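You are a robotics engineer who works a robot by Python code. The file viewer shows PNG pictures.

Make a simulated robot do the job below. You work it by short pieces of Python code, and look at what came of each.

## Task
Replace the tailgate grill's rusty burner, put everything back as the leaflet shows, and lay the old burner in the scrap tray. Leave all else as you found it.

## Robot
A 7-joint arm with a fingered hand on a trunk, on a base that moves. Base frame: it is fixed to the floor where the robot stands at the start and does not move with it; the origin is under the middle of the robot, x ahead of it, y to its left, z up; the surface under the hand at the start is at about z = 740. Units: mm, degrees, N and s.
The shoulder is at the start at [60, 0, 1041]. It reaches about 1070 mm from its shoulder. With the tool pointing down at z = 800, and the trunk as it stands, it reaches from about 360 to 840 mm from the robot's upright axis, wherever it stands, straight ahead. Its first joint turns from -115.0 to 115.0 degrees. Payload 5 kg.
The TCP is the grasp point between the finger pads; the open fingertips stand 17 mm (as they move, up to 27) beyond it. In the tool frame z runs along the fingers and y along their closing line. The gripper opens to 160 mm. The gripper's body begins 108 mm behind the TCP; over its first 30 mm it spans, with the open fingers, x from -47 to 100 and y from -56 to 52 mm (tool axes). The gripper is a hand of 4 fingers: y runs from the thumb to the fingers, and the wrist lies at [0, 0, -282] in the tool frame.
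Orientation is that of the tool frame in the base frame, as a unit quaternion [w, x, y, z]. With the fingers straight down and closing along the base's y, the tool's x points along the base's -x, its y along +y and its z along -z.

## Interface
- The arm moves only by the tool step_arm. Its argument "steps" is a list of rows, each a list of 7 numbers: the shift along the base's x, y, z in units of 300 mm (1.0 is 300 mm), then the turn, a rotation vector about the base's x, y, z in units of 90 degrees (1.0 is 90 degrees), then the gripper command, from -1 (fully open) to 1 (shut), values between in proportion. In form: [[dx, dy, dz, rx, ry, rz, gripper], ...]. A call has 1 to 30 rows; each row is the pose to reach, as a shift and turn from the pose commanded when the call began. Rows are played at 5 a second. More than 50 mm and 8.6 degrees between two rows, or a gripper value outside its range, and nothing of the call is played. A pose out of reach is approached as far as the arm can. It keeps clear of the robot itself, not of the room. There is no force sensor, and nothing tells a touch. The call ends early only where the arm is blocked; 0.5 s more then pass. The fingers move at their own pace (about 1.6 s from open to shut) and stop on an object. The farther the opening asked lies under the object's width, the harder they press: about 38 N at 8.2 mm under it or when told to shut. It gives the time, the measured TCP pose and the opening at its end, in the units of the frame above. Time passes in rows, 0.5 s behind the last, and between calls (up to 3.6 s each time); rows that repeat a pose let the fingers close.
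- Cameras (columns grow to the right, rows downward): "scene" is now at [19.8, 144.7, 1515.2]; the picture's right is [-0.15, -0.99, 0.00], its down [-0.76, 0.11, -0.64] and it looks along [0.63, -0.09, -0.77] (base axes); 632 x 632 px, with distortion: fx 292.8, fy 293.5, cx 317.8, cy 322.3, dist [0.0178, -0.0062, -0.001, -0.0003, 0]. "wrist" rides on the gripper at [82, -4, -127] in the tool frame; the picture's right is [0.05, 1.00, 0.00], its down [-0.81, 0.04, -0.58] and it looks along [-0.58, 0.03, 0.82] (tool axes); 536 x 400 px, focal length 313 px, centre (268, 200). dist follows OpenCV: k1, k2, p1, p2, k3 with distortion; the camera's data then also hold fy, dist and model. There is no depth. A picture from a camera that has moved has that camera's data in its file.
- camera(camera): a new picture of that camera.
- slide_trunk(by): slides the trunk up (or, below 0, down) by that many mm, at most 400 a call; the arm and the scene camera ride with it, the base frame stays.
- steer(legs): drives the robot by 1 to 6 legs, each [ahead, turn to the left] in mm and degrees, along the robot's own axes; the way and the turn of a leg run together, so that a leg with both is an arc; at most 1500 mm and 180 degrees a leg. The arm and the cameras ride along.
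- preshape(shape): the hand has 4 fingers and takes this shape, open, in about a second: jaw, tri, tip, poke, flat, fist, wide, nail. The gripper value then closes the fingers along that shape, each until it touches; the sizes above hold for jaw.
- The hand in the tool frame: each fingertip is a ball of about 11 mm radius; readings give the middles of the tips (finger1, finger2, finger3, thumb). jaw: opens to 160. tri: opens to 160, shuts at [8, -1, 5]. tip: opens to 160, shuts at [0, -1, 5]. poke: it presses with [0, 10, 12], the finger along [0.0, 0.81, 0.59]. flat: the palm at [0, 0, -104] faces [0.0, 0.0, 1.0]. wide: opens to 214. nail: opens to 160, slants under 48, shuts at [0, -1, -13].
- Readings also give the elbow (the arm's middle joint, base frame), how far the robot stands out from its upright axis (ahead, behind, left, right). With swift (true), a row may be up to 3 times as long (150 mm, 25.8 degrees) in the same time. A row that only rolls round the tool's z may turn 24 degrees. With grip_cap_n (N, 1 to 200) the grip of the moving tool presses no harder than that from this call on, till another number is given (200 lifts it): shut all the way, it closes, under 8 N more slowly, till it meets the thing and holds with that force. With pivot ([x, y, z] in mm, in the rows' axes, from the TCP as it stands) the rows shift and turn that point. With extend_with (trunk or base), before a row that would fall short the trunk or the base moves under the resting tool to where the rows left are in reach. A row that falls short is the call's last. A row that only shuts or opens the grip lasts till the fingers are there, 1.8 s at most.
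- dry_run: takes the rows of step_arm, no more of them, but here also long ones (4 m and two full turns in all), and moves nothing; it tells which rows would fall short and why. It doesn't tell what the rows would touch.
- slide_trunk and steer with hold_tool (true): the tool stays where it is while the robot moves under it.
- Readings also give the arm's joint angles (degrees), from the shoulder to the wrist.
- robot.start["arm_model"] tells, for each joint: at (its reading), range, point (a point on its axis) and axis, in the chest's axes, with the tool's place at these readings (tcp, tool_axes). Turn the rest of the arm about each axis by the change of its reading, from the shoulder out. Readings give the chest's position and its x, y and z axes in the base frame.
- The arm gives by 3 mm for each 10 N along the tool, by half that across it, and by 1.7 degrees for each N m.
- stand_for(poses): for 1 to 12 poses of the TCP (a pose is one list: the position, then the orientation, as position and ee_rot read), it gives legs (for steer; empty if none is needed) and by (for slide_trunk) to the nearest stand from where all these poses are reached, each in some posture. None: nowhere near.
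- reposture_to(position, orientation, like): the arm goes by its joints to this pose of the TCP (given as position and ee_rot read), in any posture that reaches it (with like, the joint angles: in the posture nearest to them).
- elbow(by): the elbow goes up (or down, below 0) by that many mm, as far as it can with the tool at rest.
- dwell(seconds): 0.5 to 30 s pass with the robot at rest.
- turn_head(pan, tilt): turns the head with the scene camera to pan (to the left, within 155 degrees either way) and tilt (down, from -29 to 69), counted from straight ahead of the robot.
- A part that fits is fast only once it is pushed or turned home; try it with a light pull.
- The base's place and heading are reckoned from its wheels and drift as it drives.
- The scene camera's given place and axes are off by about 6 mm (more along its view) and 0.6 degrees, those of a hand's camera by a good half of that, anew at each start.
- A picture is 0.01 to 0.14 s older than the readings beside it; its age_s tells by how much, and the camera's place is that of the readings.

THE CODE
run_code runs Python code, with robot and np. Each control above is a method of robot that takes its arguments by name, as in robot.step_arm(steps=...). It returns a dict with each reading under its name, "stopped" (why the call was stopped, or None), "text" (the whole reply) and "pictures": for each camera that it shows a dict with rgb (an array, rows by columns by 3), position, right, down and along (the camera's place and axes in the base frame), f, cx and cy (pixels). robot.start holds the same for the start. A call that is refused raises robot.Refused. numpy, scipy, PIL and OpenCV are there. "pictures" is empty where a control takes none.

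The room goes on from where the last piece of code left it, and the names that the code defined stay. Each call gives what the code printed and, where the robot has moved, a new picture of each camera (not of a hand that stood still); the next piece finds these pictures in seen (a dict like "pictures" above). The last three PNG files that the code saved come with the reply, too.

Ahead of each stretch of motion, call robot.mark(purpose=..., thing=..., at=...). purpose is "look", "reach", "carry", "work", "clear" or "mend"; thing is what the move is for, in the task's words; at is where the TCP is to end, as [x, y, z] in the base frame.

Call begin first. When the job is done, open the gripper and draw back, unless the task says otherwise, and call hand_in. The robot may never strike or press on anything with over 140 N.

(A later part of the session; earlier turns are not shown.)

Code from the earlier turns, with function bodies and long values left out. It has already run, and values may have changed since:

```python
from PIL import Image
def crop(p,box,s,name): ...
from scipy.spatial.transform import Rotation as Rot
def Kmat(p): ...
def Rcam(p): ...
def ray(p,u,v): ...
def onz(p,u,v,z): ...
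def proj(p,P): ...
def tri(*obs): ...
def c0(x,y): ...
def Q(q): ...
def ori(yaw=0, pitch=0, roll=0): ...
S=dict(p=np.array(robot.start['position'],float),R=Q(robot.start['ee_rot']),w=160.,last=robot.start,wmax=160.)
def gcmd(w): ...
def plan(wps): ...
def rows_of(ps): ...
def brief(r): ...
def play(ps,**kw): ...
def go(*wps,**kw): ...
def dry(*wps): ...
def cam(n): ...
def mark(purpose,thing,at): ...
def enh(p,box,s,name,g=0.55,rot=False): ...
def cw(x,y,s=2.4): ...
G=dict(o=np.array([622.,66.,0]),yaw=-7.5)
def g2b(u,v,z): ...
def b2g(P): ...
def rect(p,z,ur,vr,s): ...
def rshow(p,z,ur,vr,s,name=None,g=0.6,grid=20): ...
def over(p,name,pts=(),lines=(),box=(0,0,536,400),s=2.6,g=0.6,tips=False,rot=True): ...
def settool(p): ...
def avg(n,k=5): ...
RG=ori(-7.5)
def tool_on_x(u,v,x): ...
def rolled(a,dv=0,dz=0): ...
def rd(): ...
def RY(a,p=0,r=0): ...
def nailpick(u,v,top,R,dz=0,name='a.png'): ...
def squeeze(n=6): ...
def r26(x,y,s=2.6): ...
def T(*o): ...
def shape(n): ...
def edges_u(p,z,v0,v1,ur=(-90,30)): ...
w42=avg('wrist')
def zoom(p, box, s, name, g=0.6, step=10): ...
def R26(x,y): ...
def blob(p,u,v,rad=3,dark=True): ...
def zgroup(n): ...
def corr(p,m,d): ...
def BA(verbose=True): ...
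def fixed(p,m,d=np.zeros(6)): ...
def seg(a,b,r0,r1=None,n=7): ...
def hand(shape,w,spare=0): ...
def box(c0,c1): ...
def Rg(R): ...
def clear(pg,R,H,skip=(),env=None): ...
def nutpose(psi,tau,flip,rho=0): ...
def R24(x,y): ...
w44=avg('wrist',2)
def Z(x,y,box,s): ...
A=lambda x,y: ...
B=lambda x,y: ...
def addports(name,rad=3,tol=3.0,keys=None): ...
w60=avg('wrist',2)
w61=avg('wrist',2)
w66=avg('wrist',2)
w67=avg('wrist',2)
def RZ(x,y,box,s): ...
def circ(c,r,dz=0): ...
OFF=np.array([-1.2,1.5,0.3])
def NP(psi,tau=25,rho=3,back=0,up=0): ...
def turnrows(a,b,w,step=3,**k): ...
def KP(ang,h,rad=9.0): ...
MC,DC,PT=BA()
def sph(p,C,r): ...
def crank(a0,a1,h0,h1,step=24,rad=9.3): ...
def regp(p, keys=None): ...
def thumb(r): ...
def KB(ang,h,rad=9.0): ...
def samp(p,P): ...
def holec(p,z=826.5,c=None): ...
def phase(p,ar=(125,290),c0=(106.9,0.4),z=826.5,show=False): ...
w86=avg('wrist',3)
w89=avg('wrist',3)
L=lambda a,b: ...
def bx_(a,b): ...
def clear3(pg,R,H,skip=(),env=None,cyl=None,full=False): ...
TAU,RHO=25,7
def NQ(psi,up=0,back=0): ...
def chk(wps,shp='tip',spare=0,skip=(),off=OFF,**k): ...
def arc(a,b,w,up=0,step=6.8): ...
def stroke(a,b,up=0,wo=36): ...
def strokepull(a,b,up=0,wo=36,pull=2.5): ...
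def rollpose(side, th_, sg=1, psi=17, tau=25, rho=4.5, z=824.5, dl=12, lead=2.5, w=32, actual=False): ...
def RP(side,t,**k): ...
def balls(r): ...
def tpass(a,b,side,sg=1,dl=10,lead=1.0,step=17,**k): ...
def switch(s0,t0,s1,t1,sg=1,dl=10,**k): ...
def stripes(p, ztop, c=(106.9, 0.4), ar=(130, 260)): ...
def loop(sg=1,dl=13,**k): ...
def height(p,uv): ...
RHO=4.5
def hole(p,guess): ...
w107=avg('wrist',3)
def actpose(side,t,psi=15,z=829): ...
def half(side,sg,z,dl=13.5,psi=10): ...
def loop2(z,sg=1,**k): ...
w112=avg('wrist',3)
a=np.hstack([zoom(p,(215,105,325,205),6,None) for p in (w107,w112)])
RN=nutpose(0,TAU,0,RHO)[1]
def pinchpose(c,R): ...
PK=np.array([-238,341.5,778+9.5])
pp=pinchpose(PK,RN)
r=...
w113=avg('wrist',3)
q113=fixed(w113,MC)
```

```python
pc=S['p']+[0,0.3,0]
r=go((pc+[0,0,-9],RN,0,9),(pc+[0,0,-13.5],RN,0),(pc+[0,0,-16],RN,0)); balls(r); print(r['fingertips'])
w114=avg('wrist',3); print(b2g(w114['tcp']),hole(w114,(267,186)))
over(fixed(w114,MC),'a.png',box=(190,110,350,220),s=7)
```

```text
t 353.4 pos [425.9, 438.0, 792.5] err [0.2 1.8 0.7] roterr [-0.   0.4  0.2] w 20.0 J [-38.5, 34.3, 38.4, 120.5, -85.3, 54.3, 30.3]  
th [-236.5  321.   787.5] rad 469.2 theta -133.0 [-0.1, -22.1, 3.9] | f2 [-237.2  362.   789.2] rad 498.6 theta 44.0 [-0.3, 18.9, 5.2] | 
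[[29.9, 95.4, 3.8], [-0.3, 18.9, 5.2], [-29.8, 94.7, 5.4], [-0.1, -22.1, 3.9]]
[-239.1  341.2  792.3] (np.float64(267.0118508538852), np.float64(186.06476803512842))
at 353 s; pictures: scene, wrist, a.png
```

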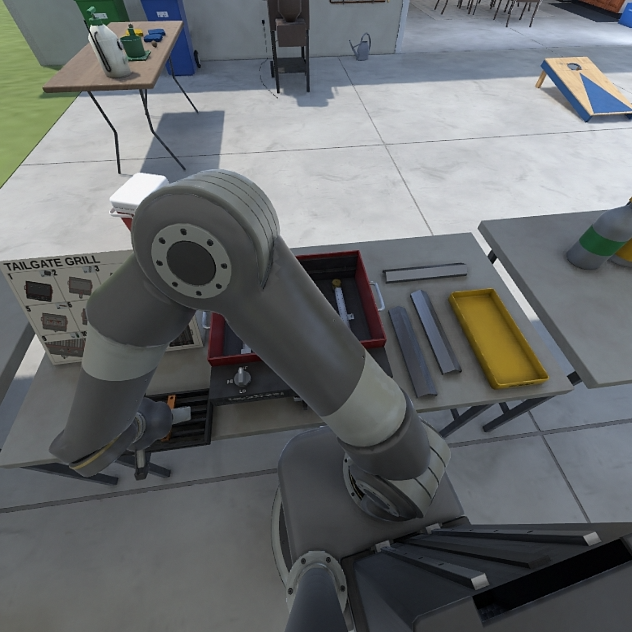

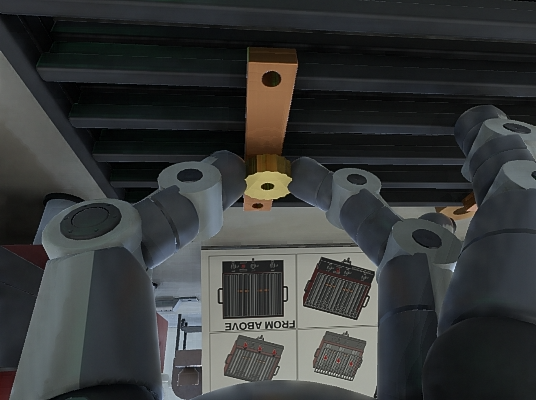

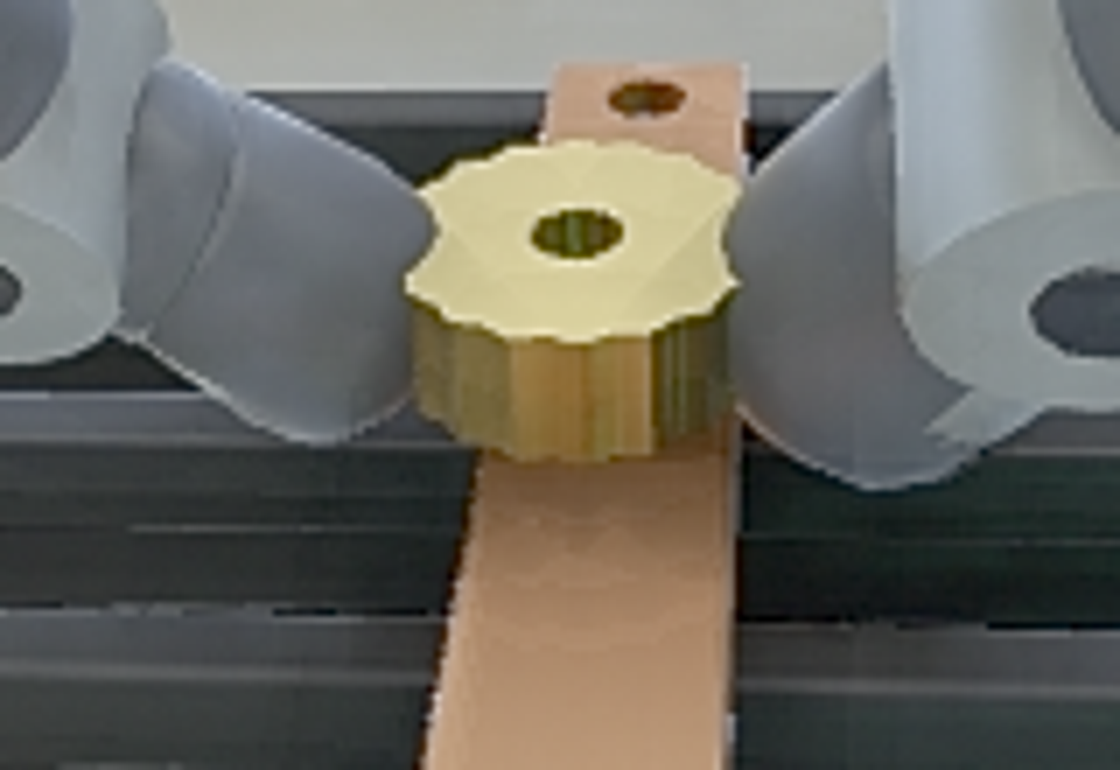

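```python
gv=g2b(0,1,0)-g2b(0,0,0); gu=g2b(1,0,0)-g2b(0,0,0)
pc=S['p']-2.5*gv
r=go((pc+[0,0,0.3],RN,0),(pc+[0,0,-0.5],RN,0)); balls(r)
w115=avg('wrist',2)
PARKN=dict(cmd=(S['p'].copy(),S['R']),pic=w115)
mark('clear','thumb nut',S['p']+[0,0,60])
r=go((None,None,30),(None,None,40)); balls(r)
w116=avg('wrist',3); print(hole(w115,(267,186)),hole(w116,(267,186)))
a=np.hstack([zoom(p,(215,115,325,215),6,None) for p in (w115,w116)]); Image.fromarray(a).rotate(180).save('a.png')
```

```text
t 354.1 pos [425.4, 436.7, 792.8] err [0.1 3.  1.5] roterr [0.1 0.4 0.3] w 20.3 J [-38.3, 34.1, 38.4, 120.9, -85.5, 54.0, 30.6]  
th [-237.1  320.1  788.2] rad 469.0 theta -133.0 [0.0, -21.6, 3.4] | f2 [-237.6  360.6  789.6] rad 497.9 theta 44.0 [-0.3, 18.9, 5.2] | 
t 356.1 pos [426.2, 434.0, 791.8] err [0.9 0.3 0.5] roterr [0.1 0.4 0.3] w 40.4 J [-38.3, 34.2, 38.3, 120.9, -85.6, 53.9, 30.7]  
th [-235.8  306.9  785.6] rad 459.2 theta -132.0 [0.6, -32.3, 4.0] | f2 [-236.5  369.2  788.3] rad 503.4 theta 43.0 [-0.2, 30.0, 6.3] | 
(np.float64(267.3892387537071), np.float64(186.3509843856076)) (np.float64(268.26735840794083), np.float64(187.9719127092254))
at 356 s; pictures: scene, wrist, a.png
```

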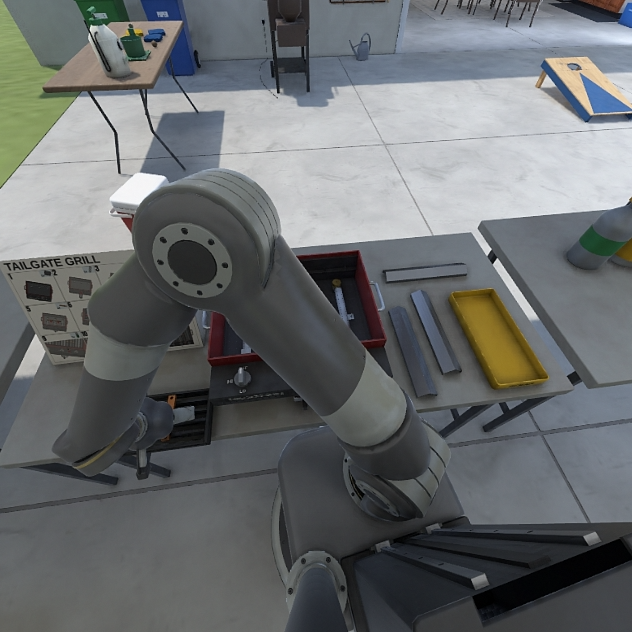

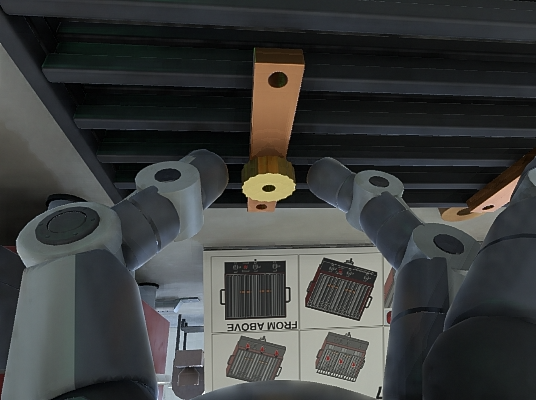

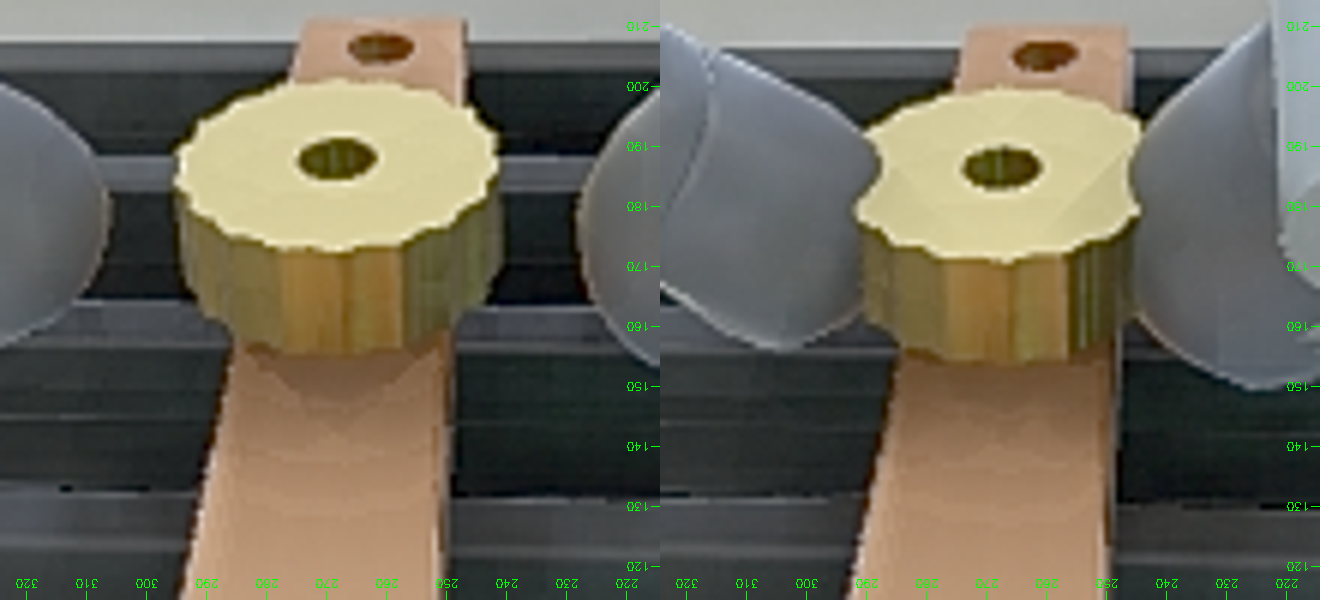

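```python
cands=[]
for nm in [k for k in list(globals()) if k.startswith('w') and k[1:].isdigit()]:
    p=globals()[nm]
    if not isinstance(p,dict) or 'tcp' not in p or int(nm[1:])<20: continue
    for v0 in (-140.3,0.4,139.8):
        P=g2b(-140,v0,825); c=(P-p['position'])@Rcam(p)
        if c[2]>0:
            uv=proj(fixed(p,MC),P)[0]
            if 5<uv[0]<531 and 5<uv[1]<380: cands.append((round(np.linalg.norm(c)),nm,v0,uv.round(0),b2g(p['position']).round(0)))
cands.sort(key=lambda x:x[0])
for c in cands[:25]: print(c)
```

```text
(222, 'w42', 0.4, array([60., 18.]), array([ -29.,   25., 1016.]))
(226, 'w63', 0.4, array([ 72., 268.]), array([-31., 150., 954.]))
(229, 'w57', -140.3, array([ 76., 272.]), array([-30.,  13., 955.]))
(229, 'w58', -140.3, array([ 75., 271.]), array([-30.,  13., 954.]))
(229, 'w64', 0.4, array([ 73., 265.]), array([-29., 151., 957.]))
(236, 'w62', 0.4, array([ 86., 248.]), array([-31., 151., 970.]))
(237, 'w56', -140.3, array([ 84., 250.]), array([-28.,  10., 970.]))
(240, 'w65', 0.4, array([ 87., 242.]), array([-30., 151., 977.]))
(243, 'w27', 139.8, array([254.,  34.]), array([-172.,  148., 1066.]))
(243, 'w59', -140.3, array([ 93., 249.]), array([-30.,  14., 976.]))
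(273, 'w44', -140.3, array([255., 312.]), array([  85., -113.,  978.]))
(274, 'w45', -140.3, array([255., 312.]), array([  85., -113.,  978.]))
(276, 'w42', -140.3, array([118., 222.]), array([ -29.,   25., 1016.]))
(276, 'w55', -140.3, array([121., 199.]), array([ -29.,   10., 1028.]))
(284, 'w27', 0.4, array([46., 21.]), array([-172.,  148., 1066.]))
(285, 'w46', -140.3, array([253., 292.]), array([  85., -112.,  998.]))
(295, 'w44', 0.4, array([ 68., 332.]), array([  85., -113.,  978.]))
(295, 'w45', 0.4, array([ 68., 332.]), array([  85., -113.,  978.]))
(305, 'w46', 0.4, array([ 78., 309.]), array([  85., -112.,  998.]))
(315, 'w43', -140.3, array([248., 255.]), array([  85., -112., 1043.]))
(333, 'w43', 0.4, array([ 94., 267.]), array([  85., -112., 1043.]))
(338, 'w64', -140.3, array([122., 377.]), array([-29., 151., 957.]))
(343, 'w62', -140.3, array([129., 361.]), array([-31., 151., 970.]))
(346, 'w65', -140.3, array([128., 355.]), array([-30., 151., 977.]))
at 356 s; pictures: none, as the robot has not moved
```

```python
def zat(nm,P,h=45,s=7,g=0.45):
    p=globals()[nm]; u,v=np.round(proj(fixed(p,MC),g2b(*P))[0]).astype(int); return zoom(p,(u-h,v-h,u+h,v+h),s,None,g=g)
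a=np.vstack([np.hstack([zat('w42',(-130,0.4,822)),zat('w42',(-130,-140,822))]),np.hstack([zat('w55',(-130,-140,822)),zat('w59',(-130,-140,822))])]); Image.fromarray(a).save('a.png')
a=np.vstack([np.hstack([zat('w65',(-130,0.4,822)),zat('w63',(-130,0.4,822))]),np.hstack([zat('w43',(-130,0.4,822)),zat('w46',(-130,0.4,822))])]); Image.fromarray(a).save('b.png')
```

```text
at 356 s; pictures: a.png, b.png
```

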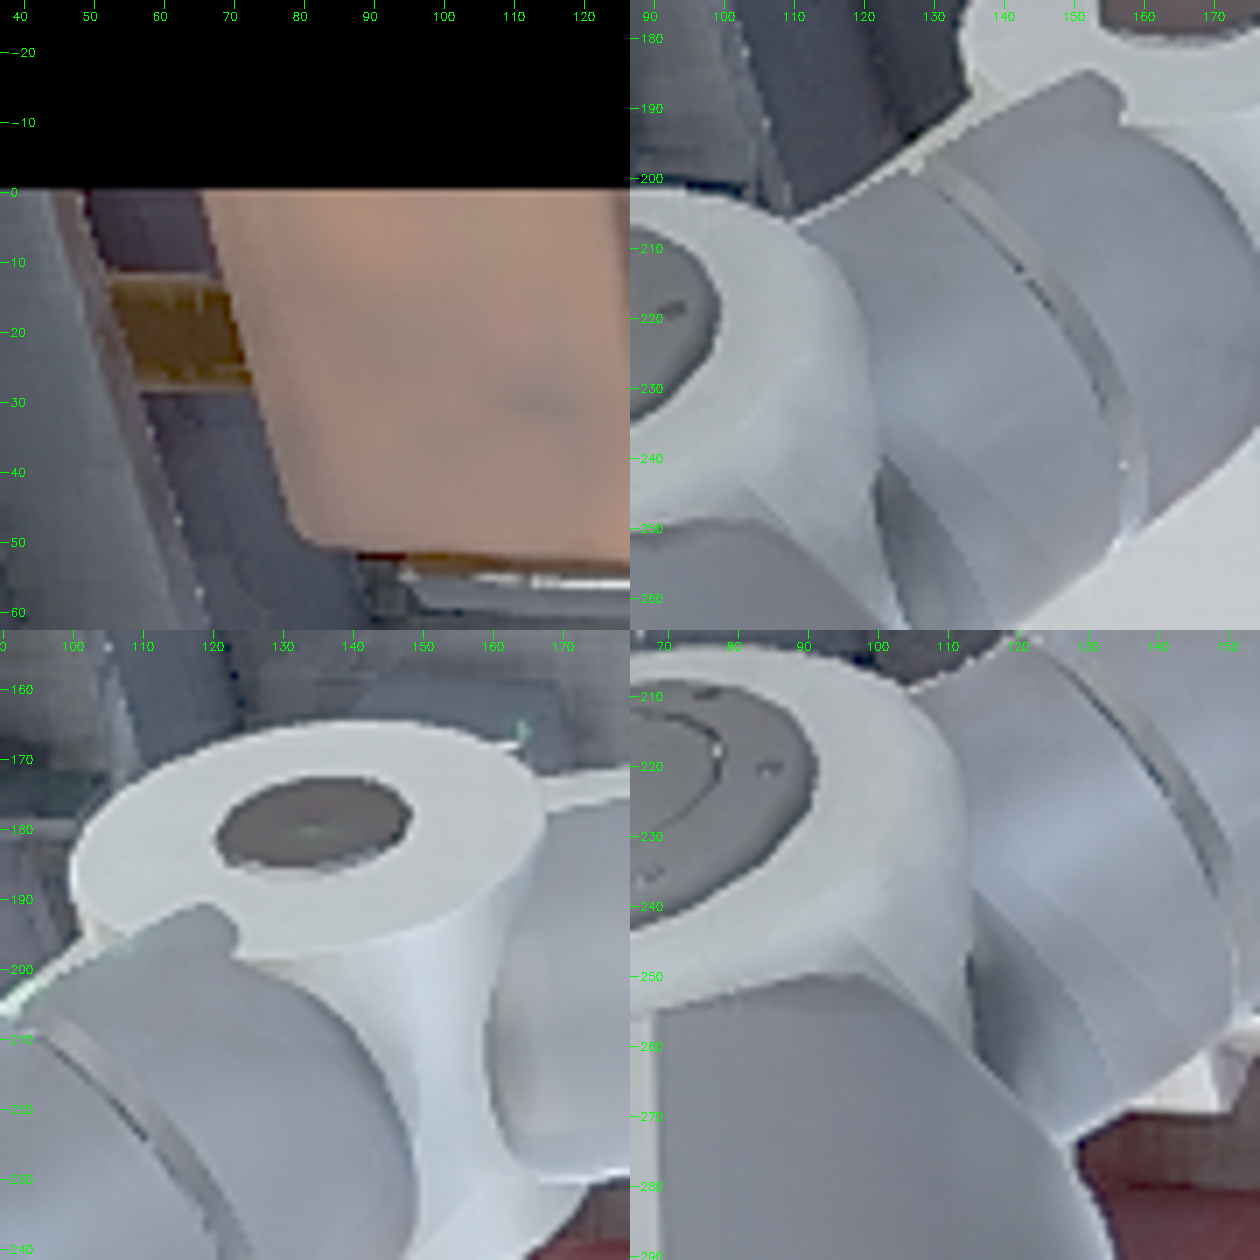

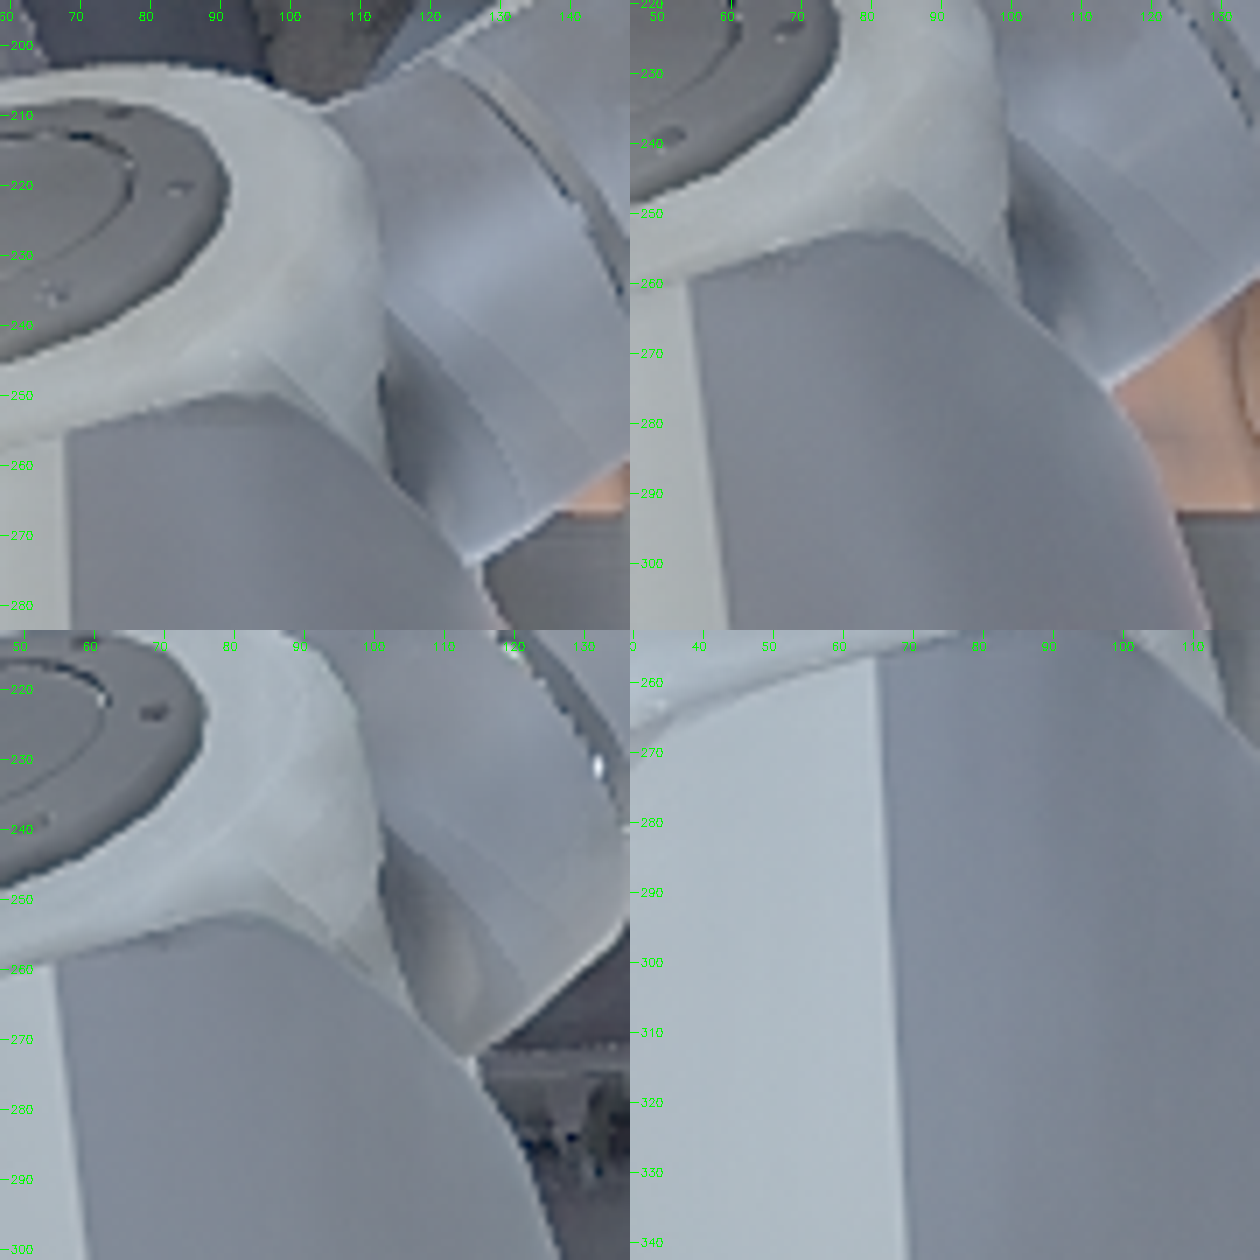

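```python
zoom(w42,(20,0,240,110),5.5,'a.png',g=0.5)
a=np.hstack([zoom(w89,(446,40,536,170),7,None,g=0.45),zoom(w86,(446,40,536,170),7,None,g=0.45)]); Image.fromarray(a).save('b.png')
over(w44,'c.png',box=(170,230,350,390),s=6,g=0.45)
```

```text
at 356 s; pictures: a.png, b.png, c.png
```

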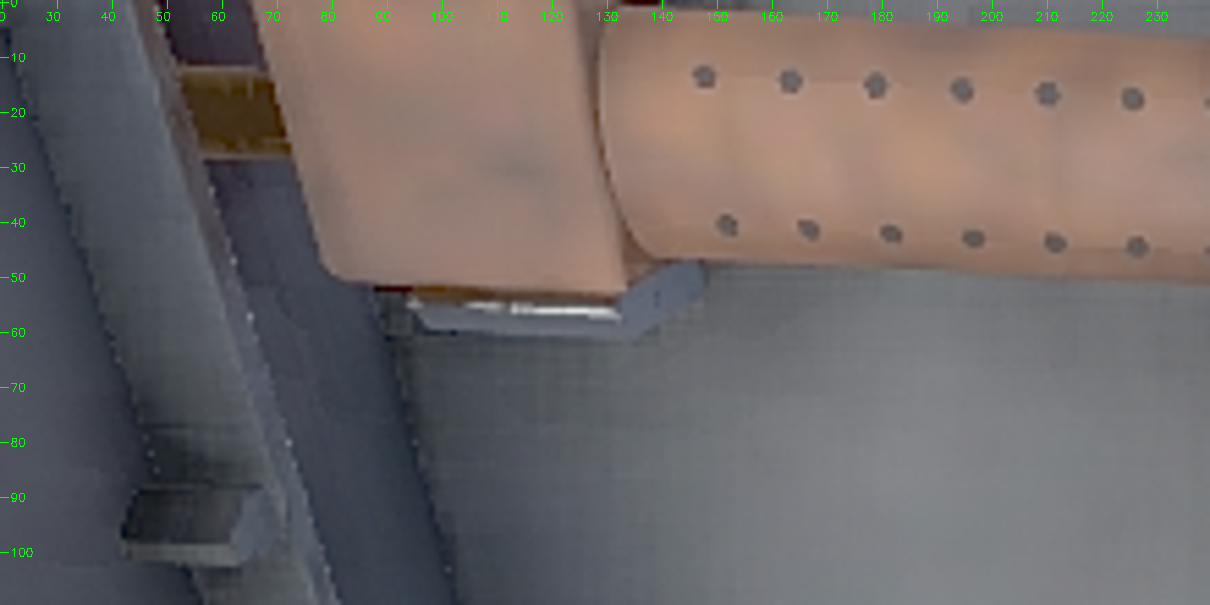

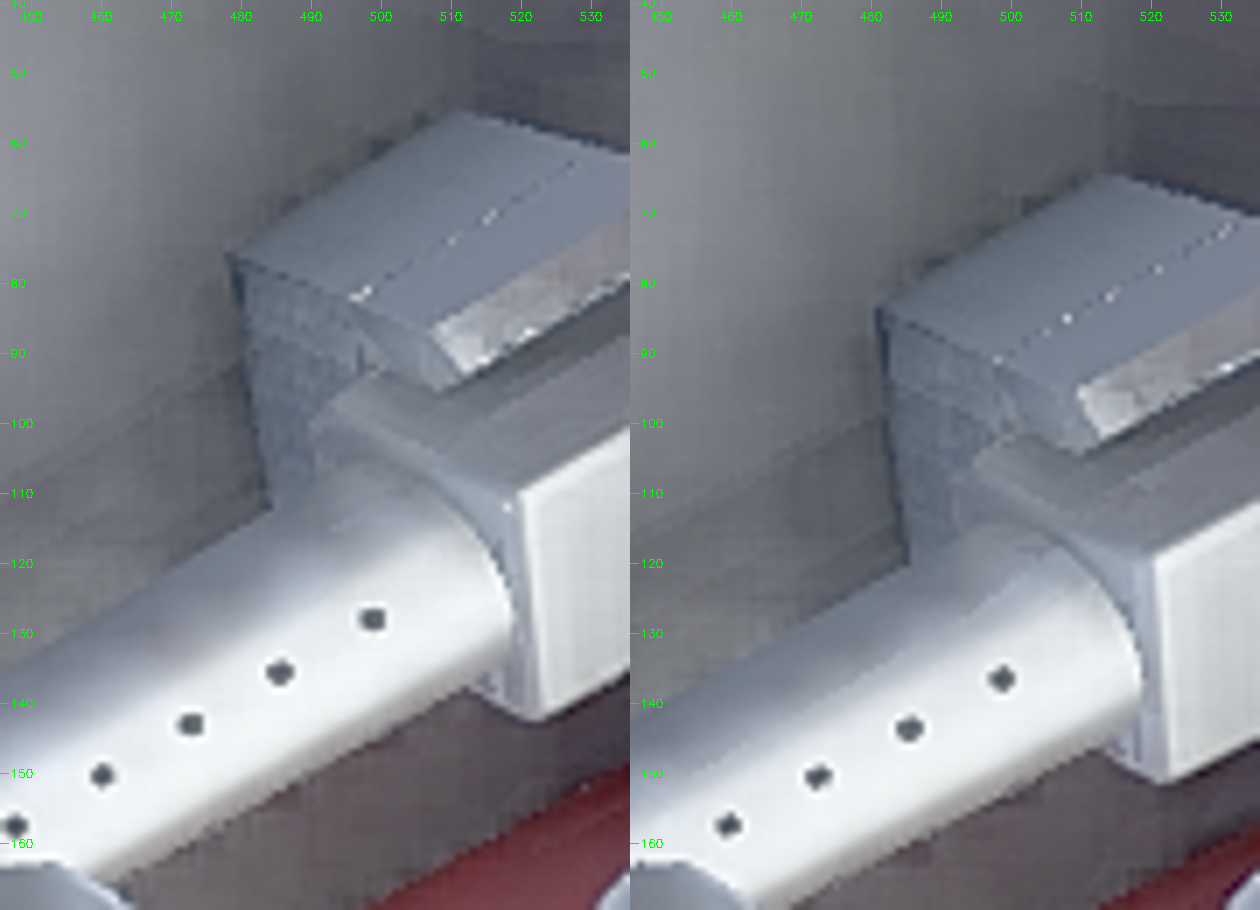

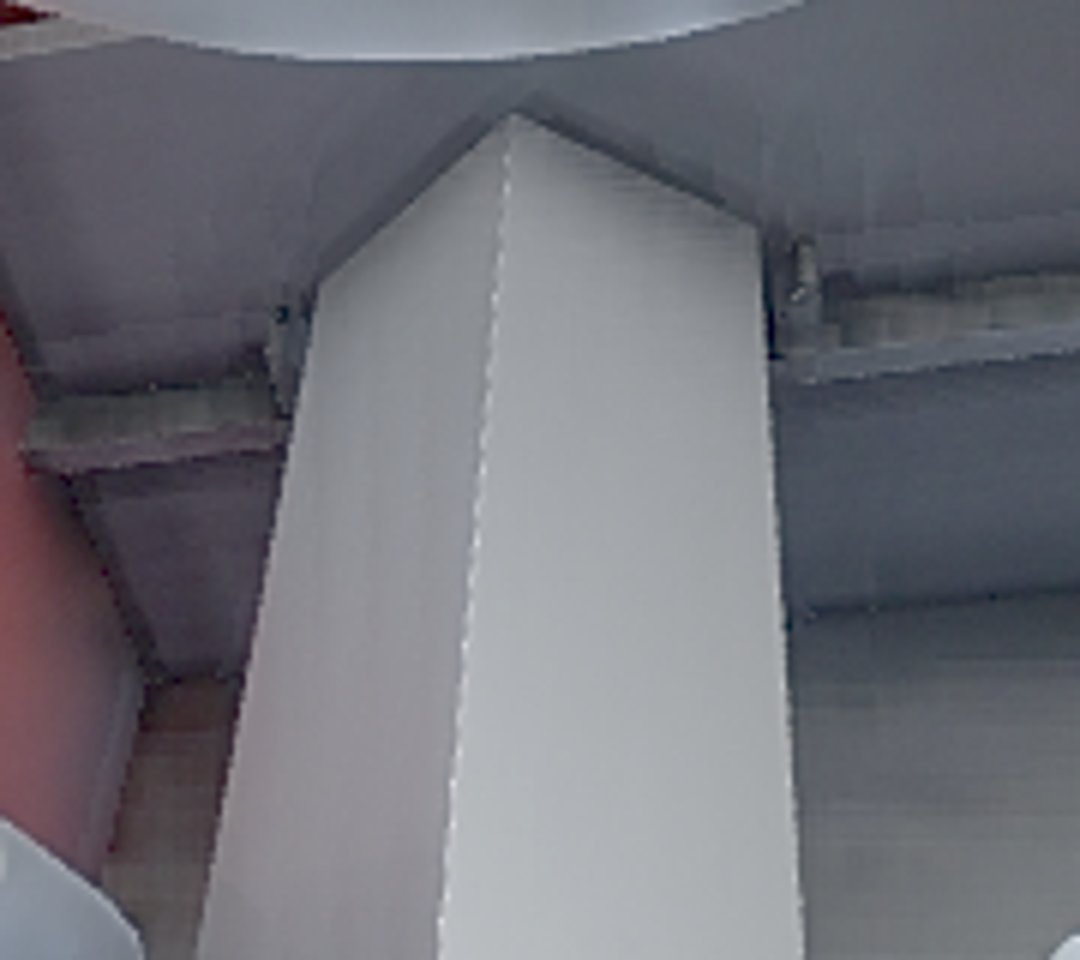

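```python
pb=S['p']-S['R'].apply([0,0,22])+[0,0,8]
r=go((pb,RN,44,15),(g2b(-215,300,900),RY(0,16,2),90,42),(g2b(-110,170,950),RY(0,6,0),140,45),(g2b(15,15,940),RG,160,45))
mark('reach','rusty burner',g2b(30,0.4,827.5))
shape('jaw')
BG=np.array([30,0.9,827.3])
r=go((g2b(*(BG-OFF+[0,0,75])),RG,100,20),(g2b(*(BG-OFF+[0,0,30])),RG,52,15),(g2b(*(BG-OFF)),RG,46,10))
w117=avg('wrist',3); print(b2g(w117['tcp']),r['fingertips'])
q117=regp(w117)
over(q117,'a.png',pts=[g2b(106.9,0.4,824.5),g2b(106.9,0.4,813)],s=2.4,tips=True)
```

```text
t 359.4 pos [636.4, 84.8, 941.2] err [1.5 4.9 1.2] roterr [-0.1  0.1  0. ] w 158.8 J [31.3, 20.2, 49.0, 109.2, -36.8, 69.0, -76.1]  
t 360.3 pos [636.7, 84.3, 941.7] err [1.8 4.4 1.7] roterr [-0.3  0.   0. ] w 159.9 J [31.1, 20.0, 49.0, 109.3, -37.0, 68.9, -75.8]  
t 362.5 pos [649.1, 63.5, 825.5] err [ 0.1  1.1 -1.5] roterr [-0.3  0.   0.2] w 49.6 J [26.1, 31.5, 41.1, 112.8, -43.2, 54.1, -65.5]  
[ 31.6   0.6 828.4] [[29.9, 34.4, 7.4], [0.1, 34.6, 6.5], [-30.2, 32.9, 6.7], [0.5, -40.0, 3.7]]
29 [ 0.3  0.6 -0.7  0.1  0.1  0.1] 24.1
at 362 s; pictures: scene, wrist, a.png
```

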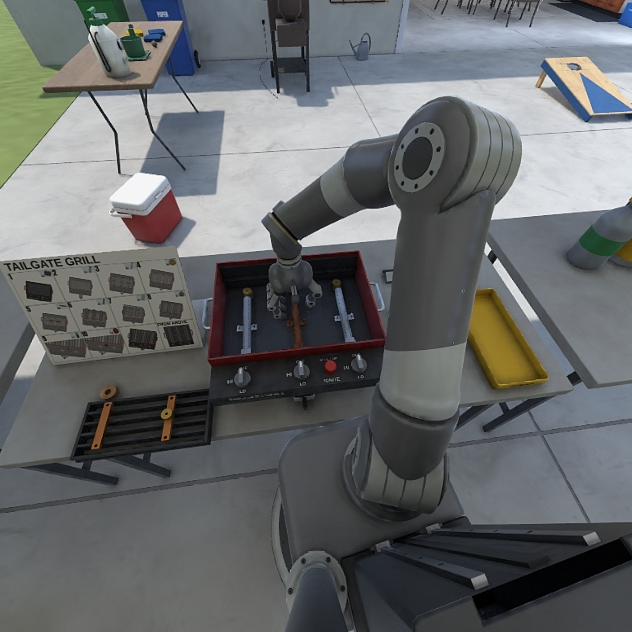

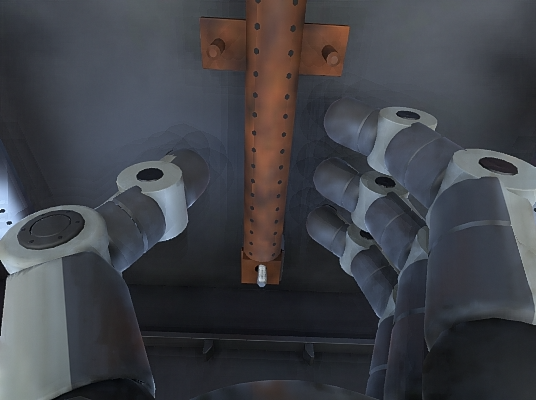

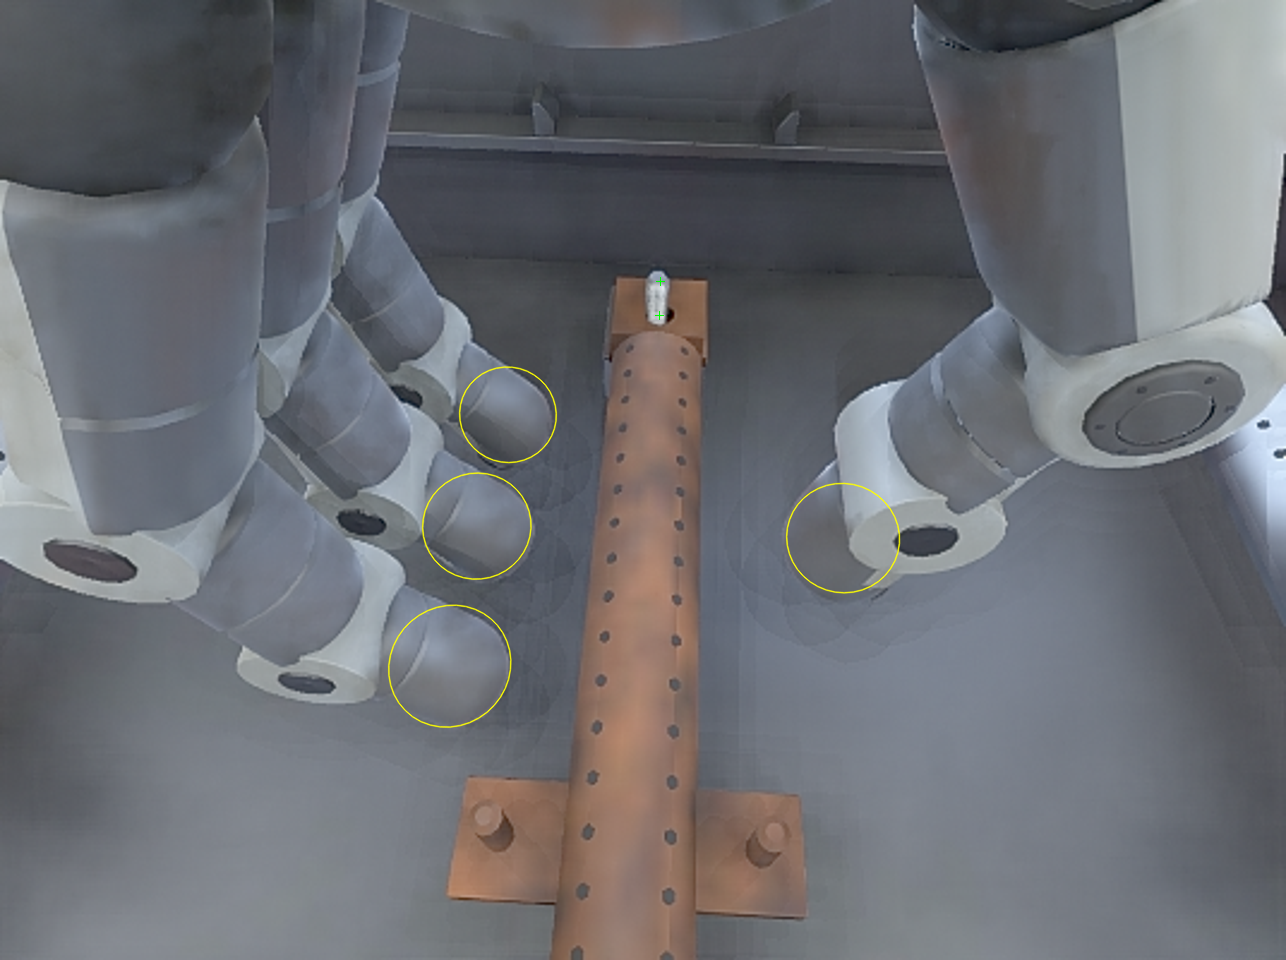

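```python
mark('work','rusty burner',g2b(50,0.9,840))
r=go((S['p']+0.6*gv,RG,36),(None,None,0),grip_cap_n=200); print(r['fingertips'])
w118=avg('wrist',3); print(b2g(w118['tcp']))
BG=b2g(S['p']).copy(); PIV=np.array([-133,0,816.])
def BP(ang,du=0,dz=0,base=None,R=None):
    base=BG if base is None else base
    Rr=Rot.from_euler('y',-ang,degrees=True); g=PIV+Rr.apply(base-PIV)+[du,0,dz]
    Rb=Rot.from_euler('z',G['yaw'],degrees=True)
    return g2b(*g),Rb*Rr*Rb.inv()*(RG if R is None else R)
r=go((*BP(1,0,0.5),0),(*BP(2,0,1),0),(*BP(3,0,1.3),0),(*BP(4,0,1.5),0)); print(r['fingertips'])
w119=avg('wrist',3); print(b2g(w119['tcp']),b2g(S['p']))
a=np.hstack([zoom(p,(220,220,310,310),7,None) for p in (w118,w119)]); Image.fromarray(a).rotate(180).save('a.png')
```

```text
t 364.7 pos [648.8, 64.7, 826.7] err [-0.2  1.8 -0.3] roterr [-0.4 -0.1  0. ] w 18.3 J [26.0, 31.5, 41.1, 112.8, -43.2, 54.0, -65.3]  
[[29.9, 17.4, 6.2], [-0.7, 16.5, 6.6], [-30.5, 17.4, 5.2], [-0.1, -22.5, 2.8]]
[ 30.4   1.6 825.5]
t 365.9 pos [648.6, 66.5, 838.9] err [ 0.7  3.4 -1. ] roterr [-0.4  0.1  0. ] w 18.2 J [26.6, 27.9, 41.7, 115.9, -42.8, 49.8, -62.4]  
[[29.9, 17.4, 6.2], [-0.7, 16.5, 6.6], [-30.5, 17.4, 5.2], [-0.1, -22.5, 2.8]]
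[ 31.    1.  837.8] [ 30.    0.  839.9]
at 366 s; pictures: scene, wrist, a.png
```

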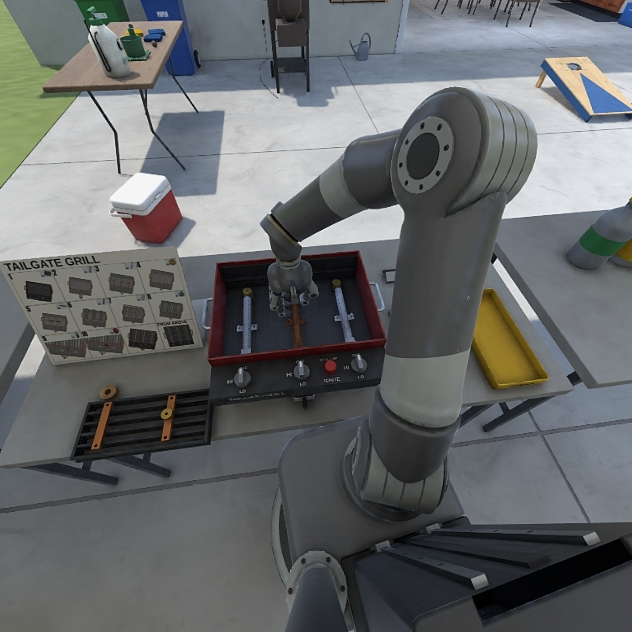

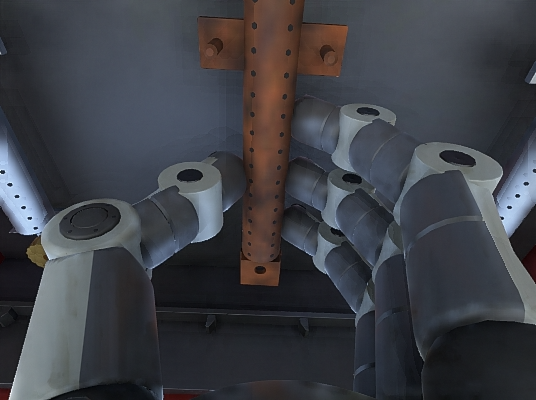

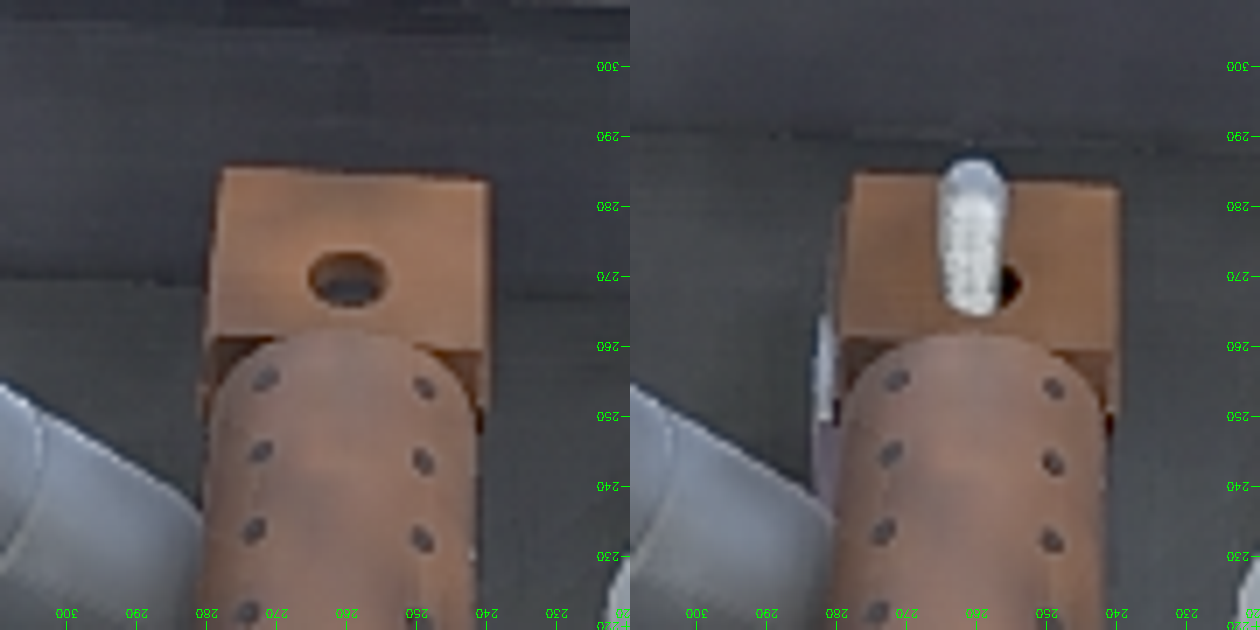

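```python
r=go((*BP(4.6,3,1.5),0),(*BP(4.6,10,1.5),0),(*BP(4.6,18,1.5),0))
w120=avg('wrist',2)
r=go((*BP(3.5,18,7),0),(*BP(2.5,18,12),0)); print(r['fingertips'])
w121=avg('wrist',2); print(b2g(w121['tcp']),b2g(S['p']))
a=np.hstack([zoom(p,(200,0,330,330),3,None) for p in (w119,w120,w121)]); Image.fromarray(a).rotate(180).save('a.png')
```

```text
t 367.0 pos [665.1, 62.9, 841.3] err [-0.4  2.1 -0.3] roterr [-0.4  0.3 -0.1] w 18.2 J [25.9, 29.2, 40.9, 113.2, -43.6, 50.9, -63.3]  
t 367.7 pos [666.9, 64.2, 844.8] err [ 0.7  3.5 -1.4] roterr [-0.1  0.1 -0.1] w 18.2 J [26.3, 30.1, 41.4, 111.3, -42.9, 54.2, -66.1]  
[[29.9, 17.4, 6.2], [-0.7, 16.5, 6.6], [-30.5, 17.4, 5.2], [-0.1, -22.5, 2.8]]
[ 48.1   2.3 844.2] [ 48.6   0.  846.2]
at 368 s; pictures: scene, wrist, a.png
```

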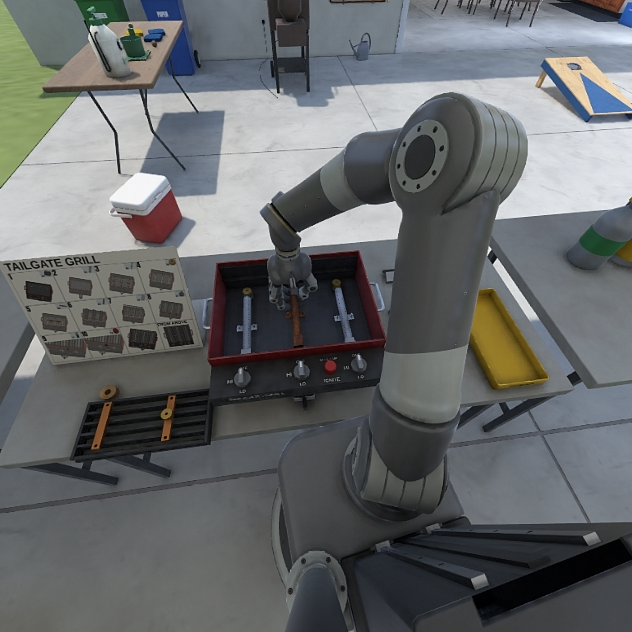

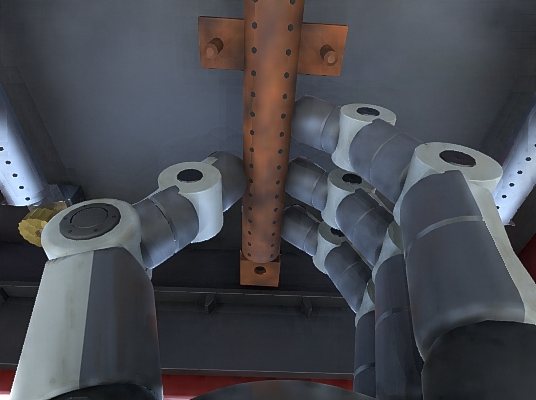

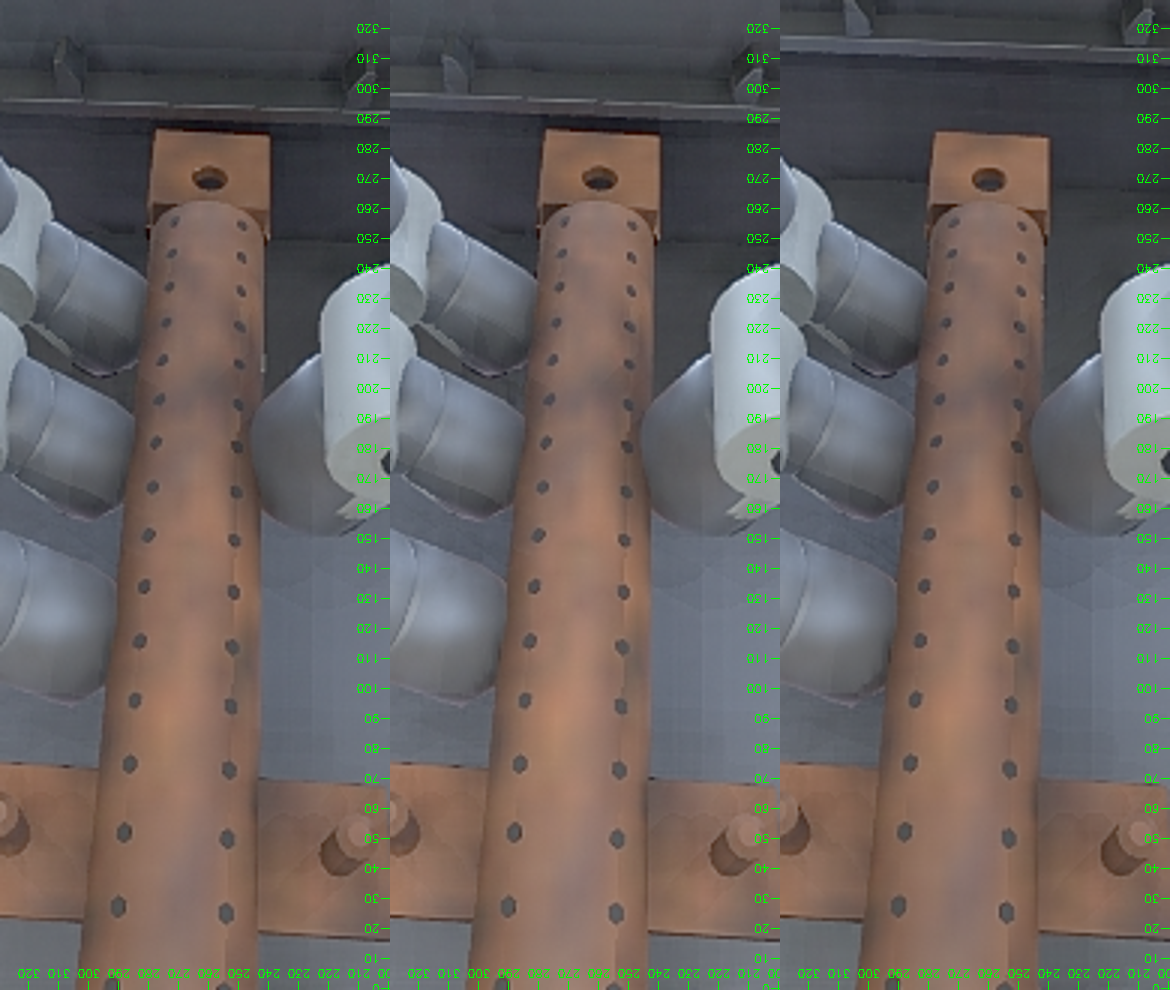

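```python
REF_old=dict(BG=BG.copy(),seat=w118,open=w117)
PO=np.array([243,-283,760.])
mark('carry','rusty burner',g2b(*PO))
r=go((*BP(1,17,21),0),(*BP(0,13,32),0),(*BP(0,7,60),0,28),(*BP(0,7,115),0,30),(g2b(120,-90,955),RG,0,45),(g2b(225,-255,950),RG,0,45),(g2b(243,-283,905),RG,0,45),(g2b(243,-283,800),RG,0,36))
w122=avg('wrist',2); print(b2g(w122['tcp']))
over(fixed(w122,MC),'a.png',s=2.2)
```

```text
t 372.0 pos [823.9, -242.0, 801.5] err [1.8 3.3 1.5] roterr [ 0.1 -0.  -0.1] w 18.2 J [36.6, 59.3, 33.2, 62.4, -53.2, 78.5, -109.3]  
[ 243.9 -280.   800. ]
at 372 s; pictures: scene, wrist, a.png
```

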